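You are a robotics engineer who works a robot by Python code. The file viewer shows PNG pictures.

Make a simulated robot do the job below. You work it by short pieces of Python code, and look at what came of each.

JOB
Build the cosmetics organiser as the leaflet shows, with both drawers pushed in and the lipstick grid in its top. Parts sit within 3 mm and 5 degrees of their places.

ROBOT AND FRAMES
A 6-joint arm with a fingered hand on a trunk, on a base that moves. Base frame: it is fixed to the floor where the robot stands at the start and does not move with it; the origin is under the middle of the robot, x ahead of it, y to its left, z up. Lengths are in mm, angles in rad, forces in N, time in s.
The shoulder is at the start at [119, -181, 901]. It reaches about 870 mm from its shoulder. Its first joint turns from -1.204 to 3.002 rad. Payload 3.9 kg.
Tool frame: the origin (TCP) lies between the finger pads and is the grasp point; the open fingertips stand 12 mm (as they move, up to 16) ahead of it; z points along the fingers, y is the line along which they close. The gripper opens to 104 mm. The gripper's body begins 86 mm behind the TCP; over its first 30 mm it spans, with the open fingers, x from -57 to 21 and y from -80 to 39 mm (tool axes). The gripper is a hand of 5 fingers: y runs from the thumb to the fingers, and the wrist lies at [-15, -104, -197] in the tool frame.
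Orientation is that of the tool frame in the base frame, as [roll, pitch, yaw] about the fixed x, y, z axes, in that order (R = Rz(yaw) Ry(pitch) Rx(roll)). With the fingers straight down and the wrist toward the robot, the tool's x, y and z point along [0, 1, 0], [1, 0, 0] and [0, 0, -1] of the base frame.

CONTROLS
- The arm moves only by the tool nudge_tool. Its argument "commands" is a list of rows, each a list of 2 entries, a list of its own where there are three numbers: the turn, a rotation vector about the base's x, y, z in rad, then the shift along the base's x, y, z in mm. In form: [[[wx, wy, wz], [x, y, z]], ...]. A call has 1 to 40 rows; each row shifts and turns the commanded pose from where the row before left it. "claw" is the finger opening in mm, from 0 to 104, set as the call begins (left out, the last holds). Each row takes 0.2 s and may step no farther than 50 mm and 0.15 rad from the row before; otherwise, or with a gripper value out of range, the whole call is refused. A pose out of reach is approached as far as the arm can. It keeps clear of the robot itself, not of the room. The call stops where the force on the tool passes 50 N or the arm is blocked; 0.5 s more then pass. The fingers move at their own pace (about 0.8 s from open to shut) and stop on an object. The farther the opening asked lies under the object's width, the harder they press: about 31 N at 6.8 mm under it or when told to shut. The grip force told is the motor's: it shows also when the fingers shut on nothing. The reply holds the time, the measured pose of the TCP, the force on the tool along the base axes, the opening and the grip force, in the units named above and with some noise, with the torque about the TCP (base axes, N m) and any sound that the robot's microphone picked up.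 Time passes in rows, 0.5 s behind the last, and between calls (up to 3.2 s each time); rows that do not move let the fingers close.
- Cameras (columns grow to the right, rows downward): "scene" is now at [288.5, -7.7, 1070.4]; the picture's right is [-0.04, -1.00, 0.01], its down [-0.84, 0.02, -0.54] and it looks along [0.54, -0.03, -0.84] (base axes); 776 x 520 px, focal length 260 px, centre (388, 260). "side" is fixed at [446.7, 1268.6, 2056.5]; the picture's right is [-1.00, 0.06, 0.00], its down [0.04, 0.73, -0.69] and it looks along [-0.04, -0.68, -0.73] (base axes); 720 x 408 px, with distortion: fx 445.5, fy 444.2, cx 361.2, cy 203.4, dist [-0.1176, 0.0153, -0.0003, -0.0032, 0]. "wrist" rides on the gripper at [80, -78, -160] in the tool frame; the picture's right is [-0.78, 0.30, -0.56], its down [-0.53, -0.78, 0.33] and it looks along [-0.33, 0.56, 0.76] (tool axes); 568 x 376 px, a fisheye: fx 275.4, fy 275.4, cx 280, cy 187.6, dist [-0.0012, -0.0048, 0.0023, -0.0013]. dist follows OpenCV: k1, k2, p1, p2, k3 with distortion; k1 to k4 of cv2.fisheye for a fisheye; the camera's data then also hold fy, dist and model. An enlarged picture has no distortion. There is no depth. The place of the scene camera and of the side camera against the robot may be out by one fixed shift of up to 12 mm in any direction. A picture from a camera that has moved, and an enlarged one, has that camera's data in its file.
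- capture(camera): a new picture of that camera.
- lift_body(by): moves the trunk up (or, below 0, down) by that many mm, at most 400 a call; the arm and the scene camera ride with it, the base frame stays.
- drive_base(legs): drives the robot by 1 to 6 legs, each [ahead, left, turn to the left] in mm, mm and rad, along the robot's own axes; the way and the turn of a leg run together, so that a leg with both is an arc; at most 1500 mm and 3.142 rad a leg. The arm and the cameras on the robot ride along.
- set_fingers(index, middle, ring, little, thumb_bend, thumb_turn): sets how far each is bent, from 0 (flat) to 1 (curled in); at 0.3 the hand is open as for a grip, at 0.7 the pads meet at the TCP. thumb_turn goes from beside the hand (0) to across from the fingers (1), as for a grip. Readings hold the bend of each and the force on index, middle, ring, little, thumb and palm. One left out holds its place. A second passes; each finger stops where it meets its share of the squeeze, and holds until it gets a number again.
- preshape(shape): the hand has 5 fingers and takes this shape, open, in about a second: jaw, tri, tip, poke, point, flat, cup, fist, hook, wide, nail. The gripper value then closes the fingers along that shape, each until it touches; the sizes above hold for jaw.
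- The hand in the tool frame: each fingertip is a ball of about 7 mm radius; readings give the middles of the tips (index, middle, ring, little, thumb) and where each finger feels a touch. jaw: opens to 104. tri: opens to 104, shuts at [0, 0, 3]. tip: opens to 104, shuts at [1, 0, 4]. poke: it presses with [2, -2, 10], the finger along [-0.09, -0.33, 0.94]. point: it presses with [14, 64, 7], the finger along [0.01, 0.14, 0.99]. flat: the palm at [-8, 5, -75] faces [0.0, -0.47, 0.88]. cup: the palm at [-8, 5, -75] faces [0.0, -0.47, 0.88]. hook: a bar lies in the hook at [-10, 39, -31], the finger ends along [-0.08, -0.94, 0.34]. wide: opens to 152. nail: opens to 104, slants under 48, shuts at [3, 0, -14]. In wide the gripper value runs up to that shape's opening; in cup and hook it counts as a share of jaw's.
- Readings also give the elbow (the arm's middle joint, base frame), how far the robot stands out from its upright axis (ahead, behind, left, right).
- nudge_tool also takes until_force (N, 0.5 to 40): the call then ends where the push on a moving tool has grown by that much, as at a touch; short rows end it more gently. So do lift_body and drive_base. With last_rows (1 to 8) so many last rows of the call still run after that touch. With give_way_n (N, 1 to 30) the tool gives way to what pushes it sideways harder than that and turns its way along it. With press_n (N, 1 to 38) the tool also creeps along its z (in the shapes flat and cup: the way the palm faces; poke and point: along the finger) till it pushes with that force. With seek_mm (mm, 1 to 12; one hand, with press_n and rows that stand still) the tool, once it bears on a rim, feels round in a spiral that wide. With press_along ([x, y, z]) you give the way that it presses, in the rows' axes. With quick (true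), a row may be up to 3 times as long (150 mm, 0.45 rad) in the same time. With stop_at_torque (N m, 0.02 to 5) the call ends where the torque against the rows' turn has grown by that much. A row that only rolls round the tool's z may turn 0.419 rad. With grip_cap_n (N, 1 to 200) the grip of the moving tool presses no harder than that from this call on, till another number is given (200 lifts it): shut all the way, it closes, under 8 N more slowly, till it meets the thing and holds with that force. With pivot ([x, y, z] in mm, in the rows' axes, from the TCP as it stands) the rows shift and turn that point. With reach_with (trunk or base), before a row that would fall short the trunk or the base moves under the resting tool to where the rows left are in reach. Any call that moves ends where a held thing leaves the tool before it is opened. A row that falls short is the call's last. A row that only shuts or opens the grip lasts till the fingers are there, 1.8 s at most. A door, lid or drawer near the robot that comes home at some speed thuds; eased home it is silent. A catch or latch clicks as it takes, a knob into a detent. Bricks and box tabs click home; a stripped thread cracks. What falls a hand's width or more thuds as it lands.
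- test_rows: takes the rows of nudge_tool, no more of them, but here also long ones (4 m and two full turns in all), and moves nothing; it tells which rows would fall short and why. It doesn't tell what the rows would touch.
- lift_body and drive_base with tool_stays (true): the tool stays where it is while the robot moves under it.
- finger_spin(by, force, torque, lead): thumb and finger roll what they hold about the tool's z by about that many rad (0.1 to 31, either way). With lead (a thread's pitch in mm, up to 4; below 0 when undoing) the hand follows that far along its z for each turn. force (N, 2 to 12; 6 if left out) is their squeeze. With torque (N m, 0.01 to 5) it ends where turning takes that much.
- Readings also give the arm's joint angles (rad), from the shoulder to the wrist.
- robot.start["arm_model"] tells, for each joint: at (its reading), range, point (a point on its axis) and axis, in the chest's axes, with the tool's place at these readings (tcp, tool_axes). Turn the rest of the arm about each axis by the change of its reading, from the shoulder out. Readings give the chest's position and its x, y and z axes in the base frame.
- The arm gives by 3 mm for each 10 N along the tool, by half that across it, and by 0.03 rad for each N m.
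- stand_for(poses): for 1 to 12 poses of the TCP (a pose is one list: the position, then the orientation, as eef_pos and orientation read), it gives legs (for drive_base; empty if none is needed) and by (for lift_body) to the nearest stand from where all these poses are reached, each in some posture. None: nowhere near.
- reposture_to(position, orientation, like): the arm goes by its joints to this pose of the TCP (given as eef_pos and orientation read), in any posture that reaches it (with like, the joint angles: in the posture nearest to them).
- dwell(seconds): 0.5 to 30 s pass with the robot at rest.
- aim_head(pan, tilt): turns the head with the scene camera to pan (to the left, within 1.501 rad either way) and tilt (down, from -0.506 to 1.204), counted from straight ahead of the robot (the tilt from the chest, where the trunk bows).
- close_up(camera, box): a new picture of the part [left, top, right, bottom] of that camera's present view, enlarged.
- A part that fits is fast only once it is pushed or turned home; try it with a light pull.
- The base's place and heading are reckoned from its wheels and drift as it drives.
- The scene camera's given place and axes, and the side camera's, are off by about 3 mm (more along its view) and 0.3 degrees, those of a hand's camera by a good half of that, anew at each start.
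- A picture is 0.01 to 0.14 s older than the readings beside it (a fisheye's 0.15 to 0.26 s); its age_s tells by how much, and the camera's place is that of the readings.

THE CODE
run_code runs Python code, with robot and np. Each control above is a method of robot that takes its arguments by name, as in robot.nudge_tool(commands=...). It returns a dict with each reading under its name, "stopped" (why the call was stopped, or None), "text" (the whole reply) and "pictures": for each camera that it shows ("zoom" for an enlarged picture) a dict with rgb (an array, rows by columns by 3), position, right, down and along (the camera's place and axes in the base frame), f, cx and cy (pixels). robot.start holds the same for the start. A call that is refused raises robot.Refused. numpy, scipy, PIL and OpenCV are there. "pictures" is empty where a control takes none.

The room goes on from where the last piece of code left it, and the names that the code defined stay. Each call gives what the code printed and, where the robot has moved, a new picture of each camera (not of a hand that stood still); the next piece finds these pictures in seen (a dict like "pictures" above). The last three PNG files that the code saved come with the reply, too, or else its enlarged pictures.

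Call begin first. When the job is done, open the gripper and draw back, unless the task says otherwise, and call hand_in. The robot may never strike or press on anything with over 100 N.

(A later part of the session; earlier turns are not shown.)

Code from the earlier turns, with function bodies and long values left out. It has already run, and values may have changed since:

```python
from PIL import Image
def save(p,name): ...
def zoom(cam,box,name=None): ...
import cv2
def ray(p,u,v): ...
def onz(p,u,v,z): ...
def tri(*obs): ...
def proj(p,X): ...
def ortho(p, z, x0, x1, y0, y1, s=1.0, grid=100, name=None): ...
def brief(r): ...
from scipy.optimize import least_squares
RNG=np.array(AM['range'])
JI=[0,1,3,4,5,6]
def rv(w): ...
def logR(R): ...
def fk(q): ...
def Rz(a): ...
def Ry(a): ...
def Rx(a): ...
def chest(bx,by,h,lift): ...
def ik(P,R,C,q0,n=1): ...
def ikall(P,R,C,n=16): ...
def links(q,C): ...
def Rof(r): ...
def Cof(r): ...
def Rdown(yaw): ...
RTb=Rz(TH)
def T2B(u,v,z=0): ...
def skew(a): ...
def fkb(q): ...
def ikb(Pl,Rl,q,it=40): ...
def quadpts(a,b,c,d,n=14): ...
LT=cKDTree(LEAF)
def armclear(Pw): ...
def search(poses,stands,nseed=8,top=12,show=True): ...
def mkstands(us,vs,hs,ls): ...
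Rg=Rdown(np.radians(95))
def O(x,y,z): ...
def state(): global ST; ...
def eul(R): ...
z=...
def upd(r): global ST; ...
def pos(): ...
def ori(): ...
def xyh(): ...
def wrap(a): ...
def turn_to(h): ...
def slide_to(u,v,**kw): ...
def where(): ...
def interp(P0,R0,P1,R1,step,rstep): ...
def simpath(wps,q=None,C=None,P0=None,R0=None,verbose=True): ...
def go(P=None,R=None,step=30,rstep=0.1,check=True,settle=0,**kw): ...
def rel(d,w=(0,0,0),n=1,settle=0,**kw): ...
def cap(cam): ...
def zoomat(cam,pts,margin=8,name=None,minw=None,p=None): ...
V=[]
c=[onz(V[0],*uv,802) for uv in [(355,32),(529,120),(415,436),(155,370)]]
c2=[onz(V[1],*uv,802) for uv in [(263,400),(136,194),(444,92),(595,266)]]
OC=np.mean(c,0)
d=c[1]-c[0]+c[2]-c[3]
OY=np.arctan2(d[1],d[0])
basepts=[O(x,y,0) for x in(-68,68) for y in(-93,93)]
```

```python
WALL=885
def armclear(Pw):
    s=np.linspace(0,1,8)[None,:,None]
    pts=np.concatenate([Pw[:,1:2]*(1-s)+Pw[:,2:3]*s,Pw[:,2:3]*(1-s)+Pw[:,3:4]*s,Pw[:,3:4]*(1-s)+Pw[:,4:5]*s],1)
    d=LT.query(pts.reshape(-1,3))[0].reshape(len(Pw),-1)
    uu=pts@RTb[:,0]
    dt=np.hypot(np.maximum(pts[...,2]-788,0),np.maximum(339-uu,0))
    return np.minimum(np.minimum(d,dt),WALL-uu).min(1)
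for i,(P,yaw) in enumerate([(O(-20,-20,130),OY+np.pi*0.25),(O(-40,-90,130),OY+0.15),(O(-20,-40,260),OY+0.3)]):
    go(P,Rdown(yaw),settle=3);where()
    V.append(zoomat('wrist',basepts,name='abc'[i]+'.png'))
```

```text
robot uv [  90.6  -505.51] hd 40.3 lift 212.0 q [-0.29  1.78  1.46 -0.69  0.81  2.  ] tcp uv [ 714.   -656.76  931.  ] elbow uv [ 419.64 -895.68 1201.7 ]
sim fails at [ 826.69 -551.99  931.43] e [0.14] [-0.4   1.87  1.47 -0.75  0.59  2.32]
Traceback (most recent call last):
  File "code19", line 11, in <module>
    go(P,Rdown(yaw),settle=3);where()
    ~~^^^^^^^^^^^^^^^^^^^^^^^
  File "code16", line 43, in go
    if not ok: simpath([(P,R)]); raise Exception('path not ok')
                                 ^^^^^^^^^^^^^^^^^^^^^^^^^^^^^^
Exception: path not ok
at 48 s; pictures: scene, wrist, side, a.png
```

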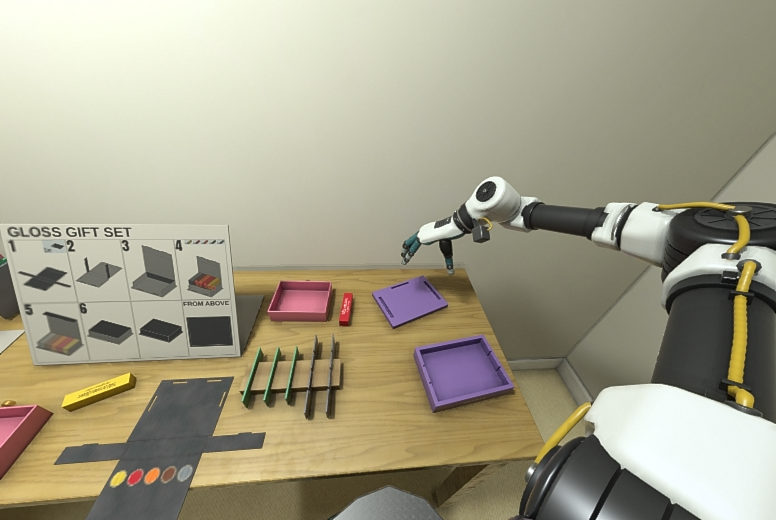

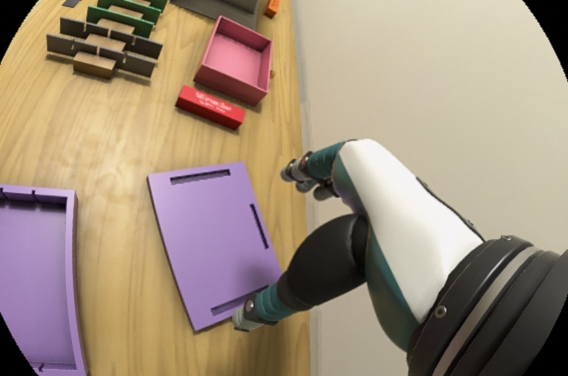

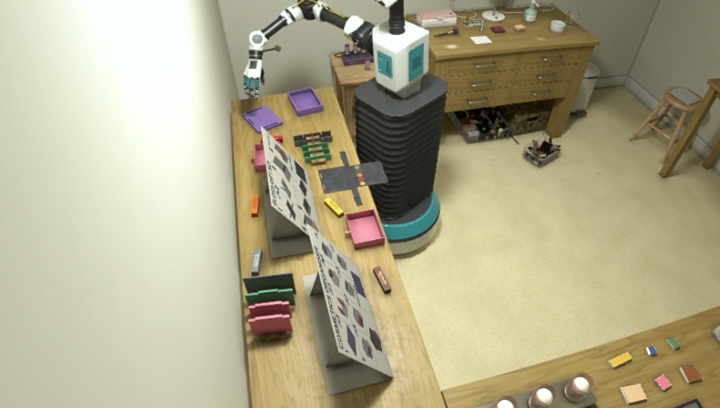

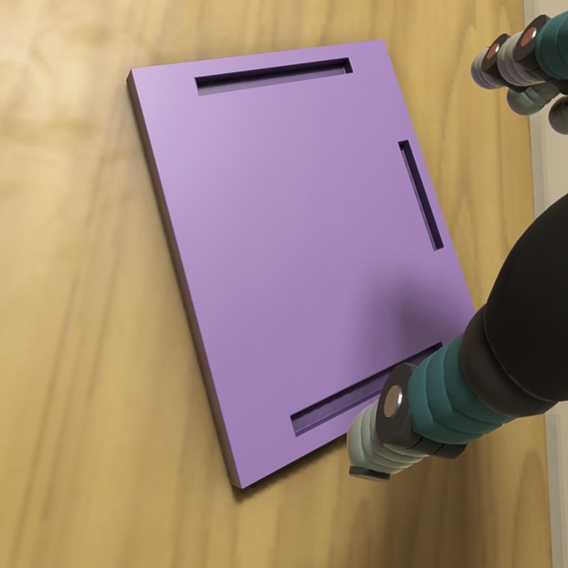

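```python
from scipy.ndimage import map_coordinates, gaussian_filter
go(O(0,-10,280),Rdown(OY+0.8),settle=3);where()
V.append(zoomat('wrist',basepts))
CAL={'wrist':np.zeros(6),'scene':np.zeros(6),'side':np.zeros(6)}
def camR(p):
    R=np.stack([p['right'],p['down'],p['along']],1);u,s,v=np.linalg.svd(R);return u@v
def corr(p,c=None):
    c=CAL[p['cam']] if c is None else c
    R=camR(p);q=dict(p);q['position']=np.array(p['position'])+R@c[:3];R=R@rv(c[3:]/1000.)
    q['right'],q['down'],q['along']=R.T;return q
def rect(x0,x1,y0,y1,z):
    c=[[x0,y0,z],[x1,y0,z],[x1,y1,z],[x0,y1,z]];return [[c[i],c[(i+1)%4]] for i in range(4)]
def poly(c,closed=True): return [[c[i],c[(i+1)%len(c)]] for i in range(len(c)-(0 if closed else 1))]
def xf(segs,t,R): return np.array(segs,float)@R.T+np.array(t)
def smooth(p):
    if 'sm' not in p: p['sm']=gaussian_filter(np.asarray(p['rgb'],np.float32),(0.7,0.7,0))
    return p['sm']
def edgepts(p,pc,segs,rng,sp=5,thr=3.0,mask=None):
    im=smooth(p);H,W=im.shape[:2];out=[]
    for k,(a,b) in enumerate(segs):
        ua,ub=proj(pc,[a,b]);L=np.linalg.norm(ub-ua)
        if L<6 or L>5000: continue
        n=int(min(max(2,L/sp),60));m=min(0.3,3/L);ts=np.linspace(m,1-m,n)
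        X=a+(b-a)*ts[:,None];uv=proj(pc,X);t=(ub-ua)/L;nr=np.array([-t[1],t[0]])
        ss=np.arange(-rng-1,rng+1.01,0.25)
        acc=0
        for dt in(-1.5,0,1.5):
            G=uv[:,None]+ss[None,:,None]*nr+dt*t
            acc=acc+np.stack([map_coordinates(im[...,c],[G[...,1],G[...,0]],order=1,mode='nearest') for c in range(3)],-1)/3
        g=np.linalg.norm(acc[:,4:]-acc[:,:-4],axis=-1);s2=ss[2:-2]
        w=g*np.exp(-0.5*(s2/(rng*0.9))**2)
        for i in range(n):
            if not(3<uv[i,0]<W-4 and 3<uv[i,1]<H-4): continue
            if mask is not None and mask[int(uv[i,1]),int(uv[i,0])]: continue
            j=w[i].argmax()
            while 0<j<len(s2)-1 and max(g[i,j-1],g[i,j+1])>g[i,j]: j+=1 if g[i,j+1]>g[i,j-1] else -1
            if g[i,j]<thr or j<2 or j>len(s2)-3: continue
            sl=slice(max(0,j-3),j+4);ww=np.maximum(g[i,sl]-0.7*g[i,j],0);s=(s2[sl]*ww).sum()/ww.sum()
            out.append((k,ts[i],*(uv[i]+s*nr),*nr))
    return np.array(out).reshape(-1,6)
def efit(fn,x0,views,sig,rngs=(8,5,3,2),camfn=None,verbose=True,thr=3.0):
    # fn(x,i)->segs in world ; sig prior sigmas
    x0=np.array(x0,float);x=x0.copy();sig=np.array(sig,float)
    camfn=camfn or (lambda x,i:corr(views[i]))
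    for rng in rngs:
        E=[edgepts(p,camfn(x,i),fn(x,i),rng,mask=p.get('mask'),thr=thr) for i,p in enumerate(views)]
        def res(x,split=False):
            rr=[]
            for i,e in enumerate(E):
                if len(e)==0: rr.append(np.zeros(0));continue
                S=fn(x,i)[e[:,0].astype(int)];X=S[:,0]+(S[:,1]-S[:,0])*e[:,1:2]
                rr.append(((proj(camfn(x,i),X)-e[:,2:4])*e[:,4:6]).sum(1))
            if split: return rr
            r=np.concatenate(rr);c=max(0.5,rng/5)
            return np.r_[np.sign(r)*c*np.sqrt(np.log1p((r/c)**2))/2,(x-x0)/sig]
        s=least_squares(res,x,x_scale=sig);x=s.x
    if verbose: print('fit n,med,inl',[(len(r),round(float(np.median(np.abs(r))),2) if len(r) else None,round(float((np.abs(r)<0.8).mean()),2) if len(r) else None) for r in res(x,True)])
    efit.sd=np.sqrt(np.diag(np.linalg.inv(s.jac.T@s.jac)))
    return x
def draw(p,segs,name=None,pc=None,sc=1.5,col=(255,255,0),pts=None,im=None):
    pc=pc or corr(p)
    if im is None: im=cv2.resize(np.asarray(p['rgb']).astype(np.uint8),None,fx=sc,fy=sc,interpolation=cv2.INTER_CUBIC)
    for a,b in segs:
        X=np.array(a)+np.linspace(0,1,8)[:,None]*(np.array(b)-np.array(a))
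        if ((X-pc['position'])@pc['along']).min()<5: continue
        uv=(proj(pc,X)+0.5)*sc-0.5
        if np.abs(uv).max()>2e4: continue
        cv2.polylines(im,[np.round(uv*16).astype(np.int32)],False,col,1,cv2.LINE_AA,4)
    if name: Image.fromarray(im).save(name)
    return im
for v in [V[0],V[2],V[3]]:
    pass
pts0=[(380,74),(385,62),(495,117),(492,129),(223,363),(234,342),(387,387),(380,407),(444,306),(482,201),(491,204),(452,310)]
for uv in pts0: print(Rz(-OY)@(onz(V[0],*uv,802)-OC))
print(tri((V[0],355,32),(V[2],375,39),(V[3],131,68)),tri((V[0],155,370),(V[2],146,330),(V[3],242,488)),tri((V[0],529,120),(V[2],533,138),(V[3],385,40)))
```

```text
robot uv [  90.58 -505.61] hd 40.2 lift 212.0 q [-0.17  2.05  1.36 -0.48  1.03  2.05] tcp uv [ 728.14 -639.35 1080.6 ] elbow uv [ 420.6  -862.03 1291.3 ]
[-38.01  71.72   0.  ]
[-38.7   79.63   0.  ]
[40.74 79.41  0.  ]
[41.79 71.45  0.  ]
[-40.16 -79.53   0.  ]
[-40.2  -71.03   0.  ]
[ 38.8  -71.76   0.  ]
[ 39.19 -80.29   0.  ]
[ 53.01 -29.96   0.  ]
[52.65 28.77  0.  ]
[59.   29.25  0.  ]
[ 58.43 -30.51   0.  ]
(array([ 719.27, -453.42,  793.26]), [0.8, 0.5, 0.5]) (array([ 818.69, -604.05,  792.86]), [0.6, 0.3, 0.3]) (array([ 828.24, -383.41,  797.21]), [1.3, 1.0, 0.6])
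at 50 s; pictures: scene, wrist, side, 062_zoom.png
```

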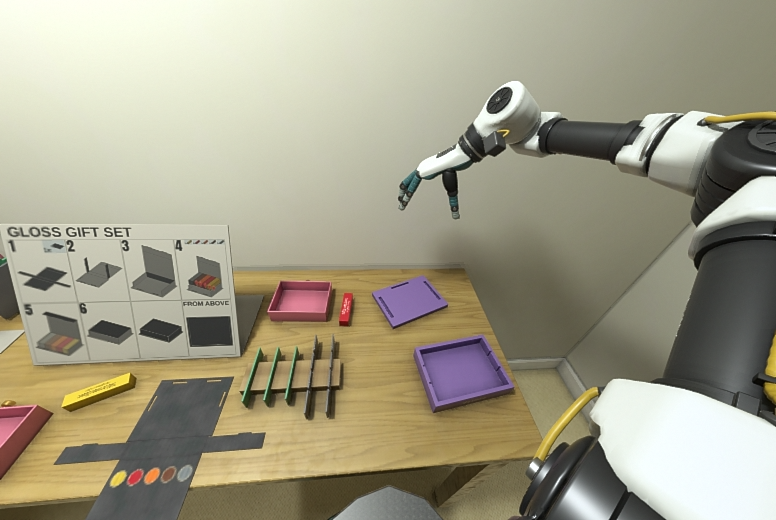

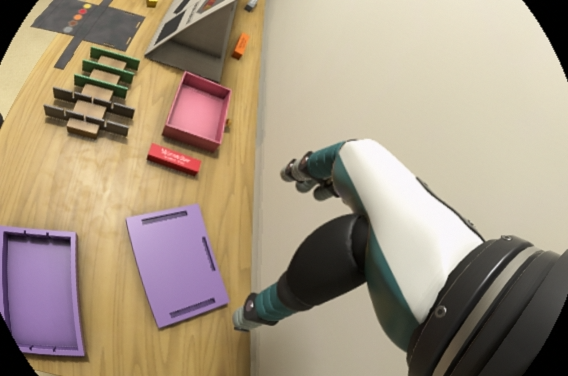

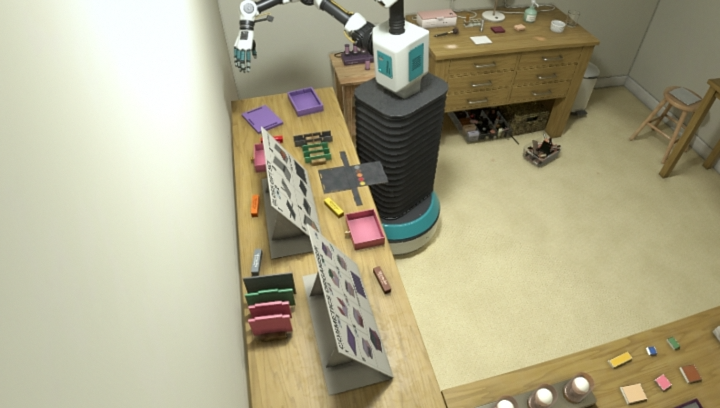

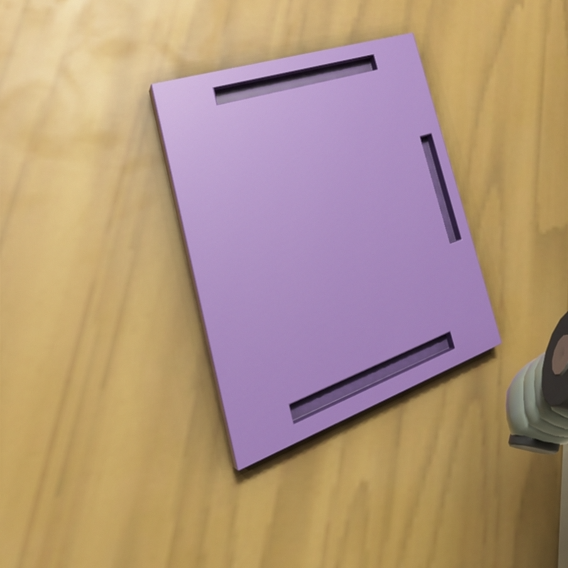

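```python
def basesegs(d):
    hx,hy,sx0,sx1,yi,yo,bx0,bx1,by=d
    return np.array(rect(-hx,hx,-hy,hy,0)+rect(sx0,sx1,yi,yo,0)+rect(sx0,sx1,-yo,-yi,0)+rect(bx0,bx1,-by,by,0),float)
WV=[V[0],V[2],V[3],V[4]]
m=np.zeros((568,568),bool);cv2.fillPoly(m.view(np.uint8),[np.array([[340,480],[345,410],[400,355],[470,300],[568,190],[568,480]])],1);V[3]['mask']=m
d0=[65,90,-40.5,40.5,73,81,54,60,30.3]
x0=np.r_[823,-493,794.5,OY,d0,np.zeros(6),np.zeros(6*4)]
sig=np.r_[5,5,5,0.05,np.ones(9)*1.5,[1.5]*3,[3]*3,np.tile([0.3,0.3,0.3,1,1,1],4)]
fn=lambda x,i:xf(basesegs(x[4:13]),x[:3],Rz(x[3]))
cf=lambda x,i:corr(WV[i],x[13:19]+x[19+6*i:25+6*i])
x=efit(fn,x0,WV,sig,rngs=(8,6,4,3,2,2),camfn=cf)
print(x[:3],np.degrees(x[3]),x[4:13],'\n',x[13:19],'\n',x[19:].reshape(-1,6));print(efit.sd[:19])
draw(WV[1],fn(x,1),'a.png',pc=cf(x,1));draw(WV[3],fn(x,3),'b.png',pc=cf(x,3));
```

```text
fit n,med,inl [(384, 0.14, 1.0), (380, 0.13, 1.0), (331, 0.11, 1.0), (426, 0.06, 1.0)]
[ 823.12 -492.55  796.12] 33.31412502125993 [ 65.34  89.46 -40.32  40.14  72.53  81.46  52.72  59.51  30.27] 
 [ 0.68 -0.97  1.14 -2.48 -1.85  0.63] 
 [[-0.    0.09 -0.26 -0.54 -0.41 -0.24]
 [-0.02 -0.17  0.25  0.85  0.19  0.1 ]
 [ 0.12 -0.1   0.27  0.38  0.58  0.26]
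 [-0.06  0.14 -0.21 -0.97 -0.56 -0.05]]
[0.63 0.64 1.76 0.   0.21 0.28 0.25 0.29 0.23 0.26 0.22 0.23 0.32 1.06 0.88 1.21 2.11 1.95 2.55]
at 50 s; pictures: a.png, b.png
```

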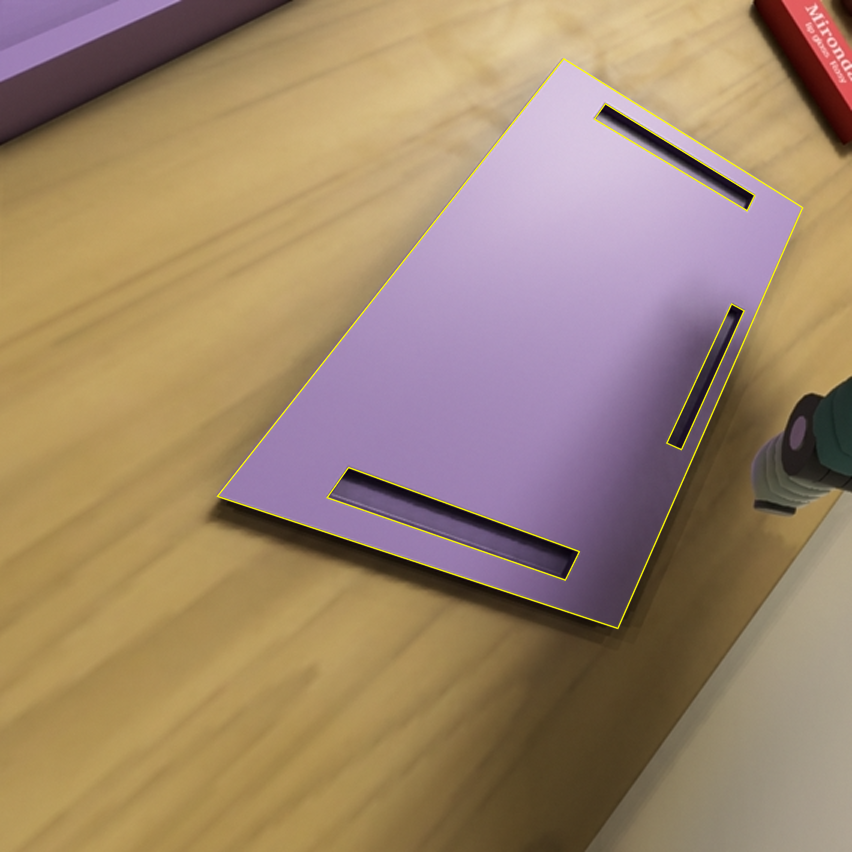

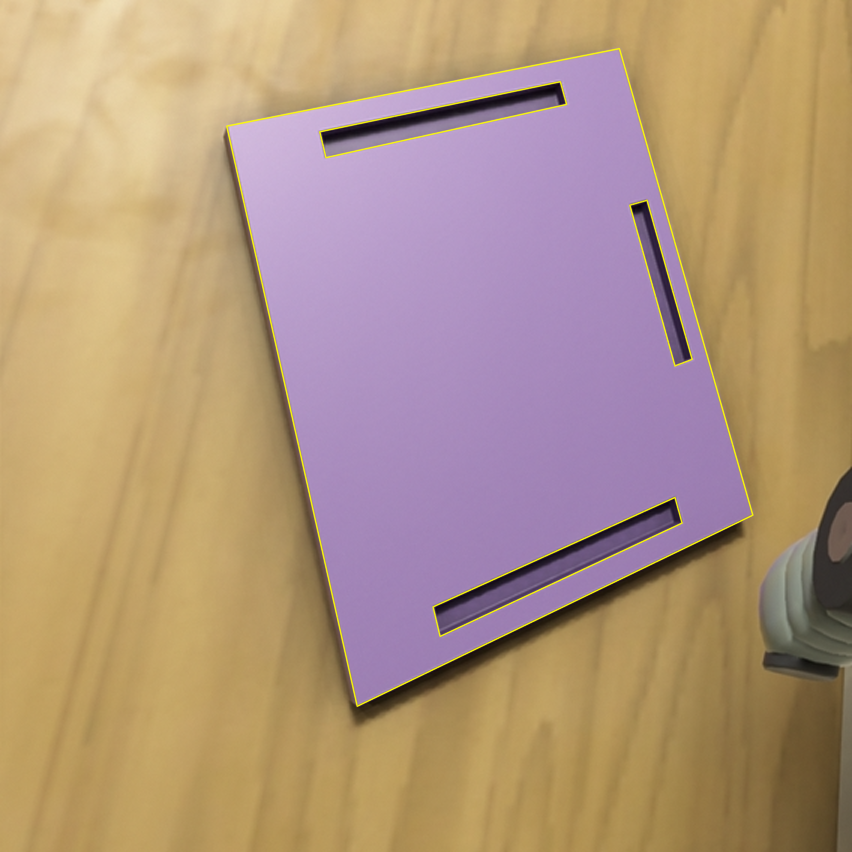

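```python
CAL['wrist']=x[13:19].copy();BD=x[4:13].copy();OC=x[:3].copy();OY=x[3]
CALV=[(list(WV),'base')]
b=T2B(100,300);Cr=chest(b[0],b[1],np.radians(70),212)
for P in ([677,619,893],[691,476,893]):
    q,e=ik([P[0],P[1],1200],Rg,Cr,[-0.3,2.2,0,0.9,-0.2,1.3,2.1]);print(q,e)
    simpath([(P,Rg)],q=q,C=Cr,P0=np.array([P[0],P[1],1200.]),R0=Rg)
# travel pose, given relative to the robot
def rob2w(p): x,y,h=xyh(); return np.array([x,y,0])+Rz(h)@np.array(p,float)
Prel=Rz(-np.radians(70))@(np.array([600,540,1210])-b);print(Prel)
go(rob2w(Prel),Rdown(xyh()[2]+np.radians(25)));where()
slide_to(-100,-500);where()
slide_to(-100,300);where()
turn_to(np.radians(70));where()
upd(robot.aim_head(pan=-0.7,tilt=0.45));
```

```text
[-0.22  2.23  0.    0.99 -0.32  1.22  2.18] 2.638881202491547e-13
sim ok mar 0.38 sg 0.17 clr 105 [-0.62  1.95  1.35 -0.23  0.57  1.84]
[ 0.38  1.87  0.    1.08 -0.92  1.54  2.29] 9.9261065254558e-11
sim fails at [ 691.    476.   1144.18] e [0.06] [ 0.56  1.65  1.19 -1.21  1.57  2.39]
[ 402.84 -442.52 1210.  ]
robot uv [  90.58 -505.61] hd 40.2 lift 212.0 q [ 0.35  2.    1.41 -0.83  1.33  2.56] tcp uv [ 660.43 -687.02 1212.  ] elbow uv [ 358.97 -905.19 1290.1 ]
robot uv [ -98.83 -496.58] hd 40.2 lift 212.0 q [ 0.35  2.    1.41 -0.83  1.33  2.56] tcp uv [ 470.5  -679.22 1213.8 ] elbow uv [ 170.23 -898.1  1290.9 ]
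robot uv [-112.77  297.4 ] hd 40.9 lift 212.0 q [ 0.34  2.    1.41 -0.83  1.33  2.56] tcp uv [ 463.35  125.04 1212.8 ] elbow uv [ 165.94  -97.19 1291.8 ]
robot uv [-106.71  296.64] hd 70.1 lift 212.0 q [ 0.35  2.    1.41 -0.83  1.33  2.56] tcp uv [ 475.53  423.86 1213.6 ] elbow uv [ 326.26   85.24 1291.3 ]
at 61 s; pictures: scene, wrist, side
```

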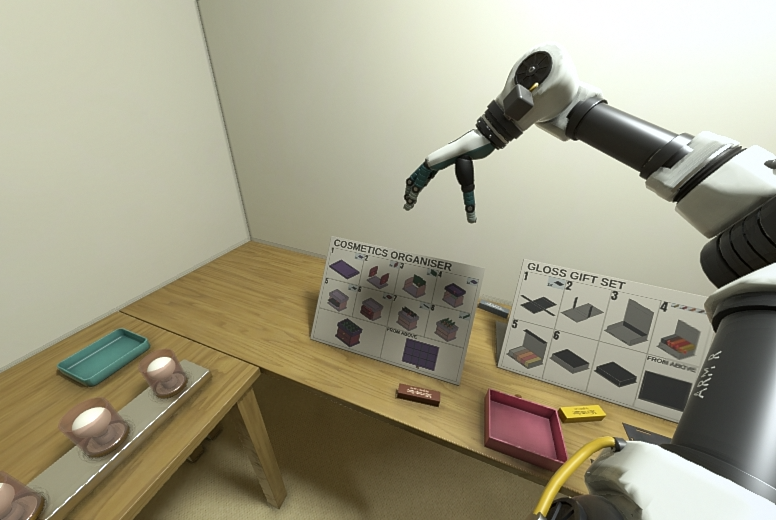

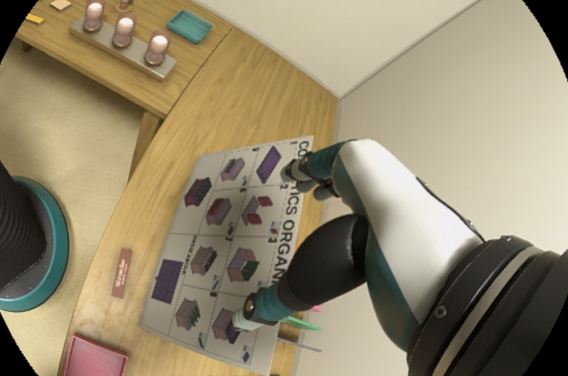

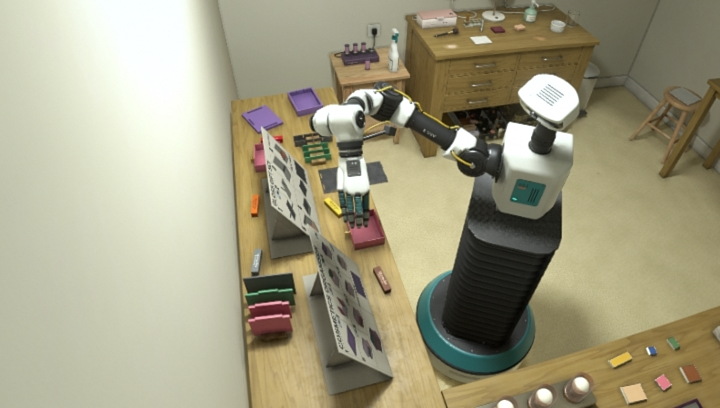

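```python
sc=seen['scene']
print(onz(sc,311,339,783),onz(sc,459,384,783),onz(sc,260,370,783))
slide_to(60,290);where()
upd(robot.aim_head(pan=-0.7,tilt=0.7))
def leafpt(a,b): # a across 0..1 from left, b down 0..1
    TL,TR,BR,BL=map(np.array,([473,812,1055],[558,398,1055],[414,373,785],[325,775,785]));return (1-b)*((1-a)*TL+a*TR)+b*((1-a)*BL+a*BR)
zoomat('scene',[leafpt(a,b) for a in(0.25,0.75) for b in(0.1,0.42)],name='a.png',margin=3)
zoomat('scene',[leafpt(a,b) for a in(0,0.5) for b in(0.38,0.7)],name='b.png',margin=3)
zoomat('scene',[leafpt(a,b) for a in(0.5,1) for b in(0.38,1)],name='c.png',margin=3);
```

```text
[318.11 791.51 783.  ] [413.34 378.58 783.  ] [174.14 824.83 783.  ]
robot uv [ 59.64 290.46] hd 70.2 lift 212.0 q [ 0.34  2.    1.4  -0.83  1.33  2.56] tcp uv [ 644.22  421.13 1213.4 ] elbow uv [ 491.92   84.36 1291.1 ]
at 64 s; pictures: scene, wrist, side, a.png, b.png, c.png
```

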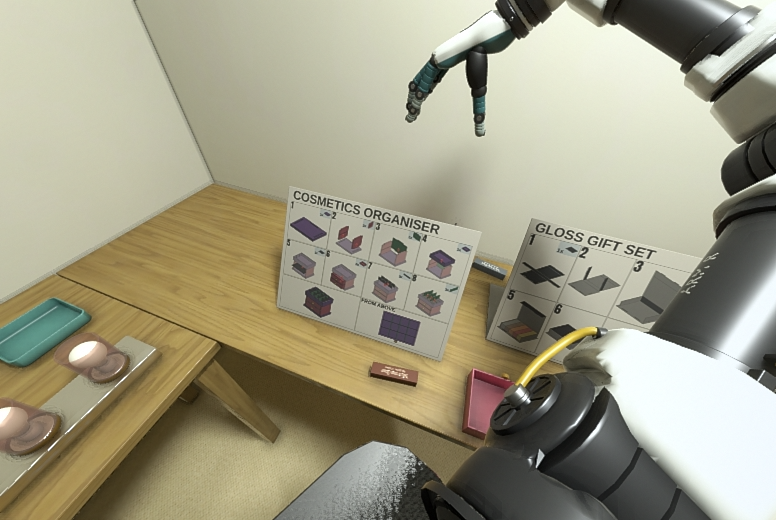

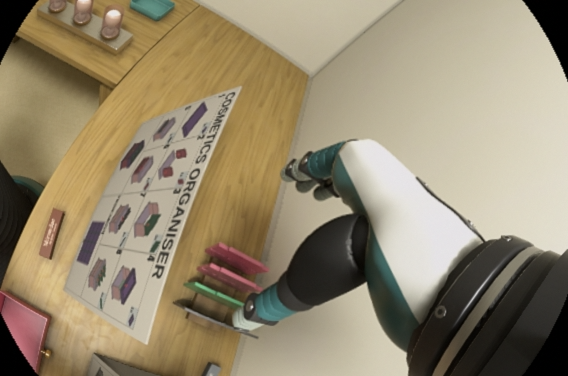

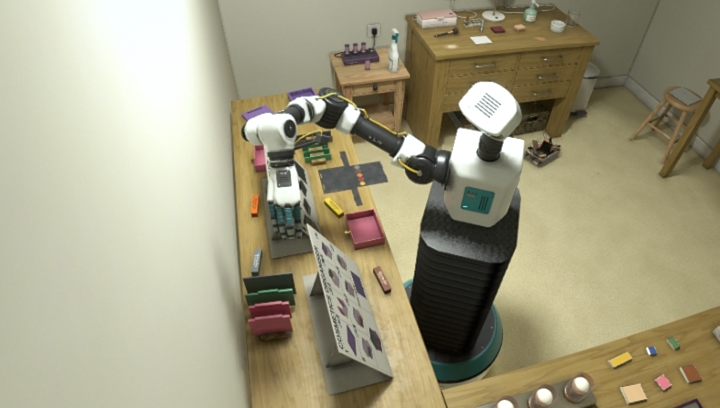

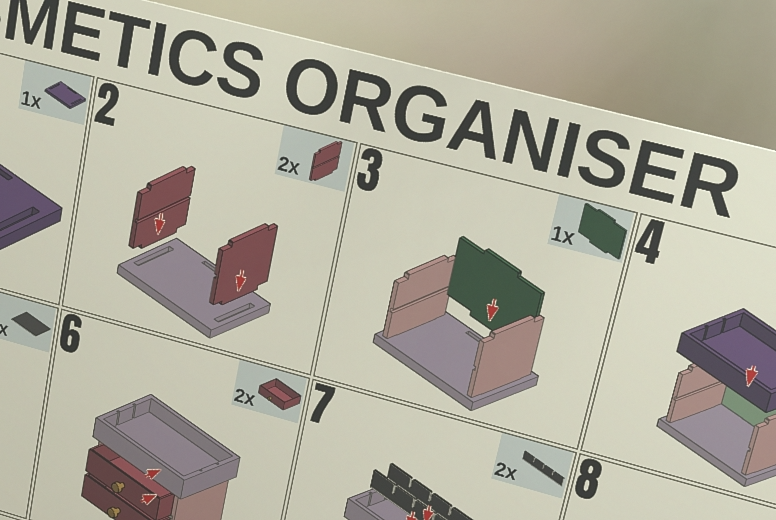

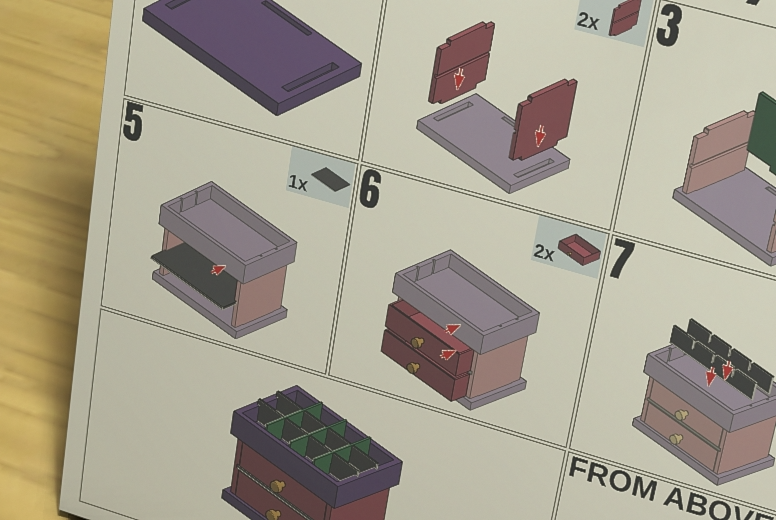

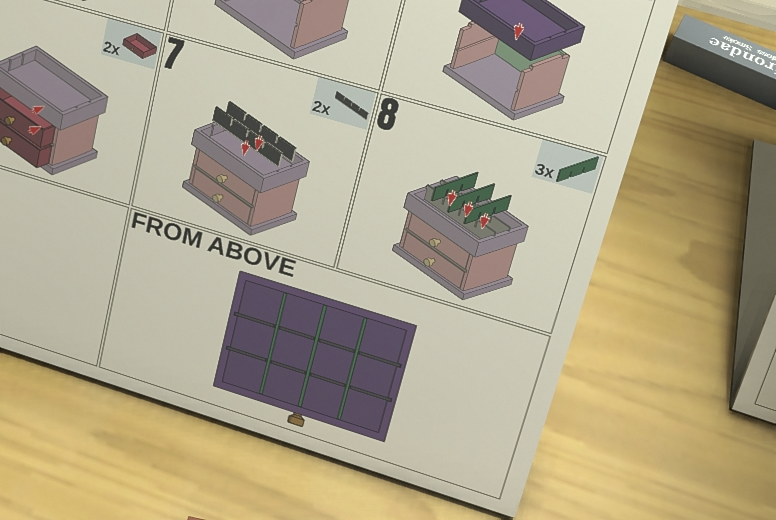

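```python
def tool2w(p): return pos()+ori()@np.array(p,float)
def hand(): print(ST['shape'],'gap',ST['finger_gap'],'bend',ST['bend'],'ff',ST['finger forces'],'tips',ST['fingertips'])
def claw(g,n=3,**kw):
    return upd(robot.nudge_tool(commands=[[[0,0,0],[0,0,0]]]*n,claw=float(g),**kw))
def toolgrid(p,name,x=0,ys=range(-80,81,20),zs=range(-120,21,20)):
    segs=[[tool2w([x,y,min(zs)]),tool2w([x,y,max(zs)])] for y in ys]+[[tool2w([x,min(ys),z]),tool2w([x,max(ys),z])] for z in zs]
    return draw(p,segs,name,sc=1,col=(255,0,0))
go(T2B(560,330,1200),settle=2);where()
claw(30);hand()
hp=lambda:[tool2w([0,y,z]) for y in(-80,60) for z in(-120,20)]
z=zoomat('scene',hp());toolgrid(z,'a.png')
upd(robot.preshape(shape='tri'));hand();claw(30);hand()
z=zoomat('scene',hp());toolgrid(z,'b.png')
upd(robot.preshape(shape='tip'));hand();claw(30);hand()
z=zoomat('scene',hp());toolgrid(z,'c.png');
```

```text
sim fails at [ 520.91  464.54 1205.08] e [0.19] [ 0.49  2.    1.6  -0.92  1.36  2.75]
Traceback (most recent call last):
  File "code24", line 9, in <module>
    go(T2B(560,330,1200),settle=2);where()
    ~~^^^^^^^^^^^^^^^^^^^^^^^^^^^^
  File "code16", line 43, in go
    if not ok: simpath([(P,R)]); raise Exception('path not ok')
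                                 ^^^^^^^^^^^^^^^^^^^^^^^^^^^^^^
Exception: path not ok
at 64 s; pictures: none, as the robot has not moved
```

```python
upd(robot.aim_head(pan=-0.7,tilt=0.2))
claw(30);hand()
hp=lambda:[tool2w([0,y,z]) for y in(-80,60) for z in(-120,20)]
z=zoomat('scene',hp());toolgrid(z,'a.png')
upd(robot.preshape(shape='tri'));hand();claw(30);hand()
z=zoomat('scene',hp());toolgrid(z,'b.png')
upd(robot.preshape(shape='tip'));hand();claw(30);hand()
z=zoomat('scene',hp());toolgrid(z,'c.png');
```

```text
jaw gap 29.2 bend [0.58, 0.59, 0.58, 0.58, 0.59, 1.0] ff [0.1, 0.0, 0.1, 0.0, 0.0, 0.1] tips [[6.3, 22.7, 4.3], [-11.7, 21.4, 4.3], [-26.8, 23.1, -0.3], [-42.6, 25.4, -12.1], [-0.2, -22.9, 3.1]]
tri gap 101.1 bend [0.31, 0.31, 0.93, 0.93, 0.31, 0.98] ff [0.0, 0.0, 0.1, 0.0, 0.0, 0.0] tips [[8.7, 57.7, 3.2], [-9.0, 58.0, 4.4], [-25.6, -7.3, -52.4], [-37.3, -8.8, -58.0], [-0.3, -59.3, 1.3]]
tri gap 29.4 bend [0.59, 0.59, 0.95, 0.96, 0.58, 1.0] ff [0.0, 0.0, 0.0, 0.1, 0.0, 0.1] tips [[7.9, 21.7, 4.1], [-9.2, 21.5, 3.8], [-24.9, -6.9, -55.1], [-37.0, -7.3, -62.4], [0.0, -23.9, 2.7]]
tip gap 96.9 bend [0.32, 0.91, 0.95, 0.96, 0.3, 0.97] ff [0.0, 0.1, 0.0, 0.1, 0.0, 0.1] tips [[1.8, 57.9, 1.8], [-8.8, -3.2, -43.8], [-24.9, -6.9, -55.1], [-37.0, -7.3, -62.4], [-0.3, -59.7, 2.0]]
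tip gap 28.3 bend [0.58, 0.93, 0.95, 0.96, 0.6, 1.0] ff [0.1, 0.0, 0.1, 0.0, 0.0, 0.1] tips [[0.2, 21.8, 4.2], [-9.0, -4.2, -47.0], [-24.9, -6.9, -55.1], [-35.5, -8.5, -62.2], [-0.5, -23.3, 2.8]]
at 74 s; pictures: scene, wrist, side, a.png, b.png, c.png
```

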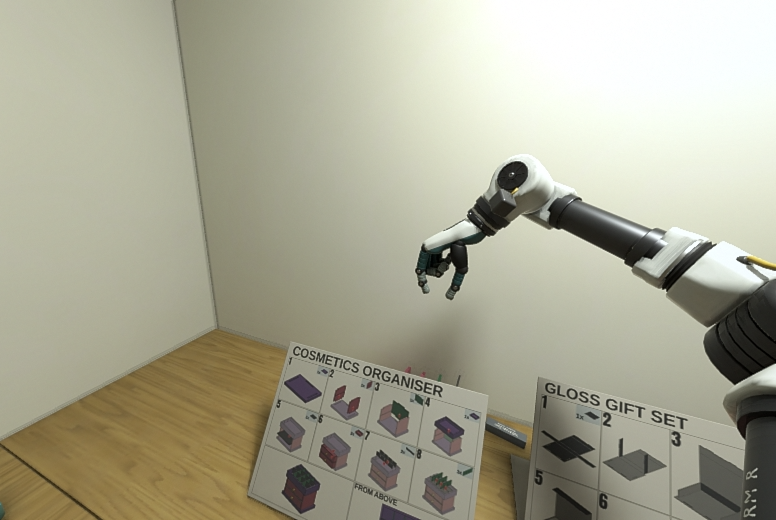

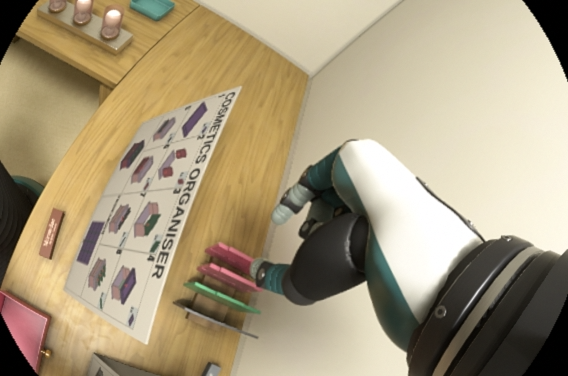

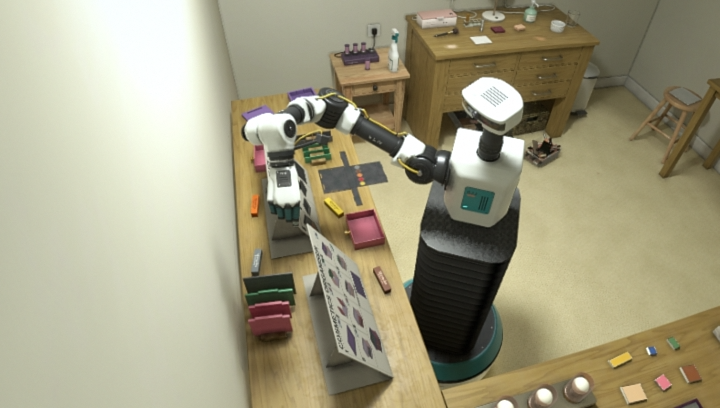

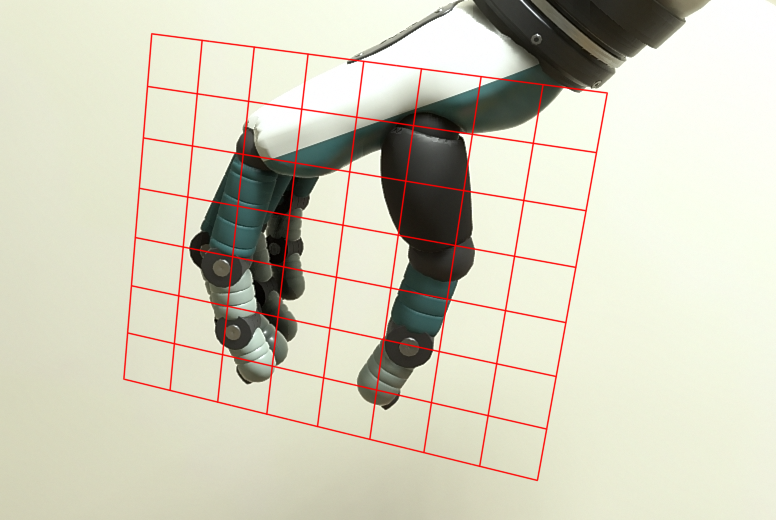

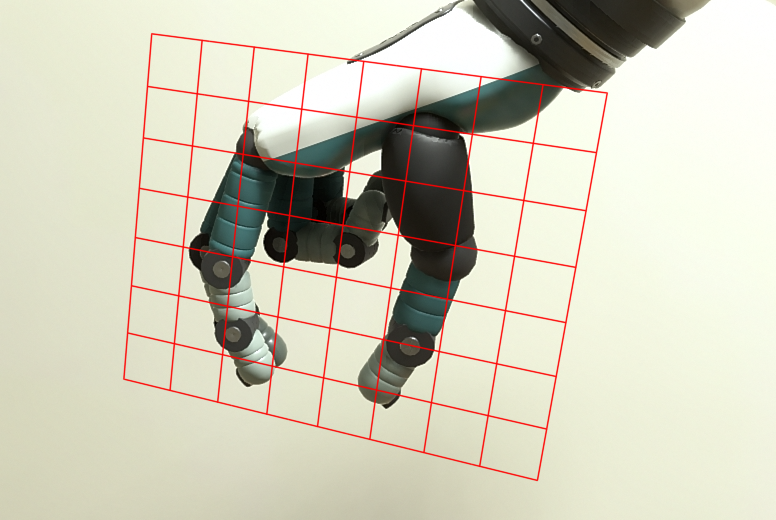

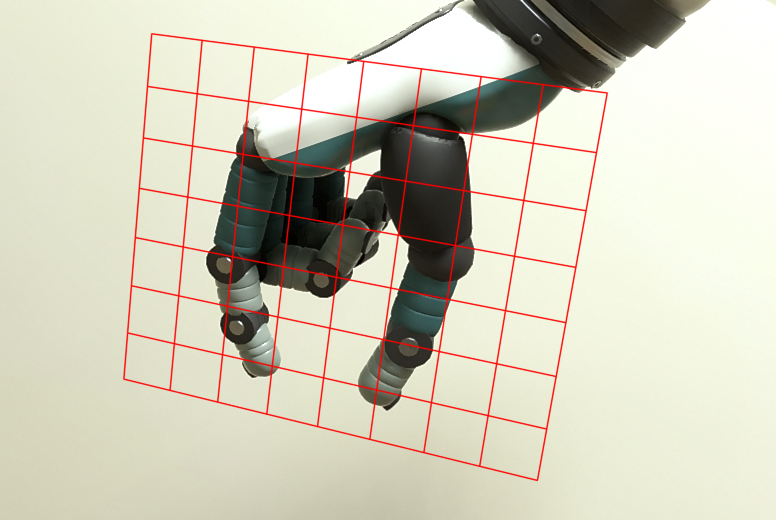

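```python
upd(robot.preshape(shape='tri'));claw(26)
slide_to(100,290);where()
rackpts=lambda:[T2B(u,v,z) for u in(690,850) for v in(340,510) for z in(785,910)]
RV=[]
go(T2B(760,450,1130),Rg,settle=3);where()
RV.append(zoomat('wrist',rackpts(),name='a.png'))
go(T2B(780,490,1010),Rg,settle=3);where()
RV.append(zoomat('wrist',rackpts(),name='b.png'))
RV.append(zoomat('side',rackpts(),name='c.png'))
```

```text
robot uv [100.53 293.71] hd 70.1 lift 212.0 q [ 0.34  2.    1.41 -0.83  1.33  2.56] tcp uv [ 684.28  421.48 1212.3 ] elbow uv [ 532.36   82.21 1290.6 ]
robot uv [100.33 293.74] hd 70.1 lift 212.0 q [ 0.01  1.98  1.24 -0.69  1.15  2.31] tcp uv [ 759.03  449.73 1128.6 ] elbow uv [ 558.57  120.84 1277.3 ]
robot uv [100.33 293.74] hd 70.1 lift 212.0 q [-0.35  1.99  1.27 -0.47  0.83  2.11] tcp uv [ 780.4   492.06 1011.1 ] elbow uv [ 581.02  158.31 1254.9 ]
at 81 s; pictures: scene, wrist, side, a.png, b.png, c.png
```

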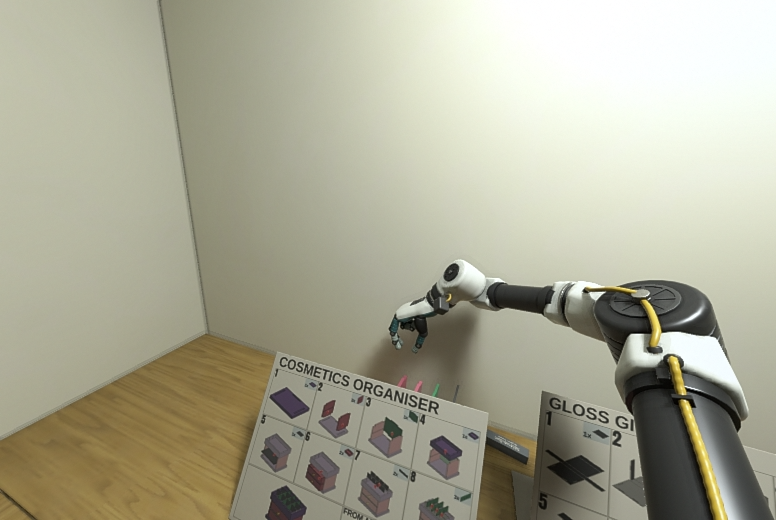

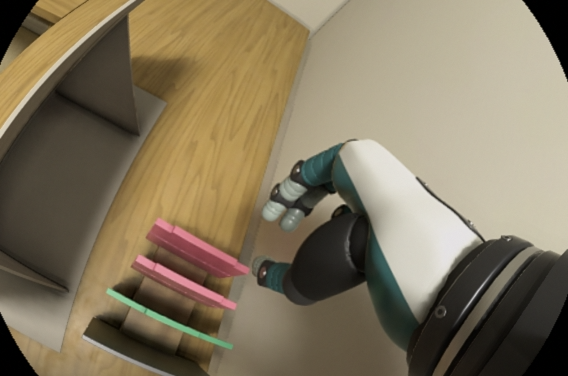

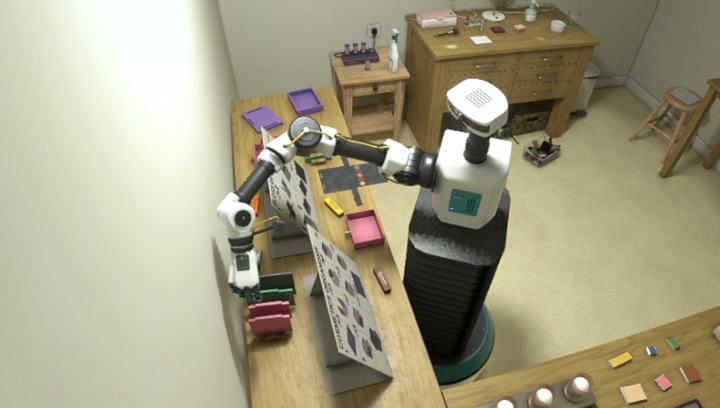

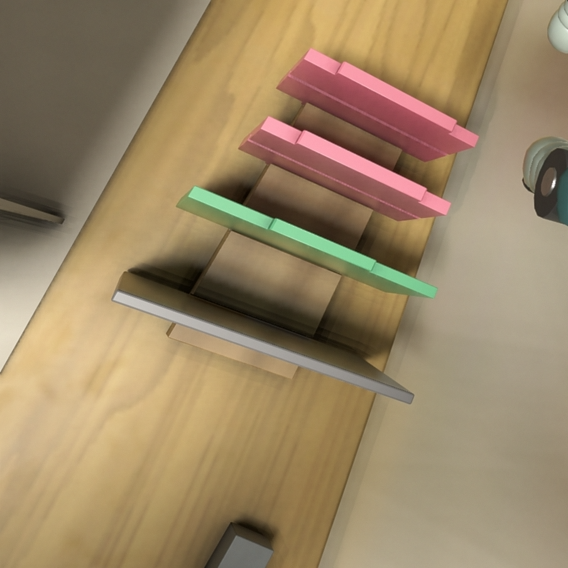

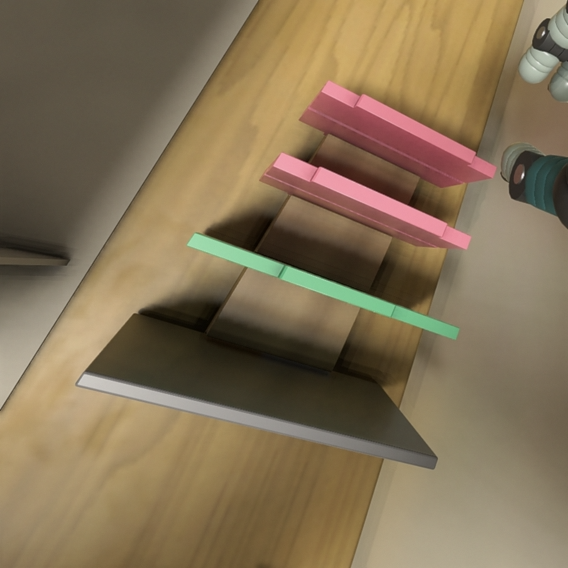

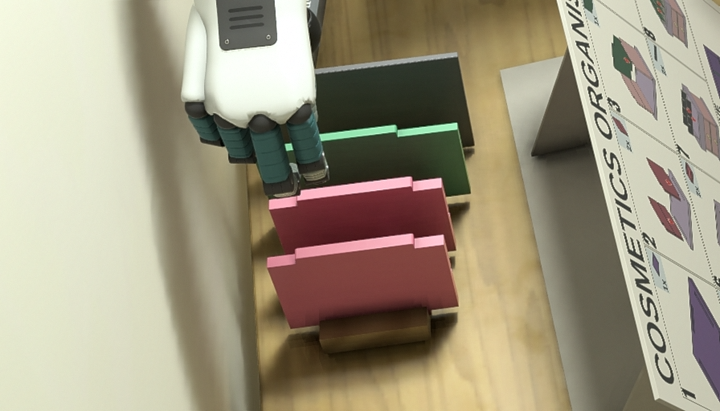

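```python
a,b=corr(RV[0]),corr(RV[1])
prs={'p1':[((311,48),(328,80)),((304,59),(322,92)),((345,62),(363,94)),((338,72),(357,105)),((457,124),(477,152)),((450,136),(470,165)),((478,137),(496,167)),((474,146),(493,178))],
'p2':[((269,116),(280,153)),((263,127),(273,166)),((305,130),(319,166)),((298,141),(312,180)),((427,190),(448,223)),((450,204),(471,236)),((447,215),(468,249))],
'g':[((193,186),(194,233)),((187,197),(187,245)),((276,218),(285,265)),((377,260),(397,306)),((437,288),(459,328)),((434,297),(457,338))],
's':[((117,290),(83,372)),((112,300),(76,384)),((414,395),(437,458)),((411,403),(435,469))]}
for k in prs:
    print(k)
    for u,v in prs[k]:
        X,e=tri((a,*u),(b,*v));print('  ',RTb.T@X,e)
```

```text
p1
   [707.49 508.3  887.31] [0.1, 0.1]
   [708.62 506.49 867.33] [0.3, 0.3]
   [726.2  503.78 903.35] [0.0, 0.0]
   [729.04 504.9  875.83] [0.2, 0.2]
   [811.69 505.14 877.13] [1.0, 1.0]
   [811.22 496.87 873.4 ] [0.7, 0.7]
   [827.7  501.29 878.69] [0.1, 0.1]
   [822.32 491.17 890.9 ] [0.2, 0.2]
p2
   [703.51 462.67 895.2 ] [0.1, 0.1]
   [703.37 455.9  897.01] [0.2, 0.2]
   [723.65 463.2  892.99] [0.3, 0.3]
   [722.63 455.39 898.05] [0.2, 0.2]
   [807.41 459.26 877.93] [0.3, 0.3]
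   [825.   456.55 877.06] [0.4, 0.4]
   [823.35 448.85 882.27] [0.1, 0.1]
g
   [687.75 420.43 877.12] [0.3, 0.3]
   [687.82 415.05 873.88] [0.2, 0.2]
   [730.33 417.42 889.05] [0.2, 0.2]
   [788.47 412.73 894.5 ] [0.1, 0.1]
   [832.32 409.41 881.48] [0.1, 0.1]
   [832.09 404.58 882.5 ] [0.3, 0.3]
s
   [679.93 369.07 896.78] [0.2, 0.2]
   [680.08 364.92 894.59] [0.0, 0.0]
   [833.19 357.16 895.57] [0.1, 0.1]
   [832.02 353.77 898.37] [0.2, 0.2]
at 81 s; pictures: none, as the robot has not moved
```

```python
rackpts=lambda:[T2B(u,v,895) for u in(675,840) for v in(345,515)]
go(T2B(715,520,1000),Rg,settle=3);where()
RV.append(zoomat('wrist',rackpts(),name='a.png'))
go(T2B(770,430,990),Rg,settle=3);where()
RV.append(zoomat('wrist',rackpts(),name='b.png'))
```

```text
robot uv [100.33 293.74] hd 70.1 lift 212.0 q [-0.26  1.99  1.5  -0.68  0.7   2.38] tcp uv [ 715.96  519.36 1000.1 ] elbow uv [ 575.65  152.05 1261.5 ]
robot uv [100.33 293.74] hd 70.1 lift 212.0 q [ 0.16  1.57  1.31 -1.16  1.14  2.35] tcp uv [769.65 431.1  990.1 ] elbow uv [ 577.08   95.64 1147.4 ]
at 84 s; pictures: scene, wrist, side, a.png, b.png
```

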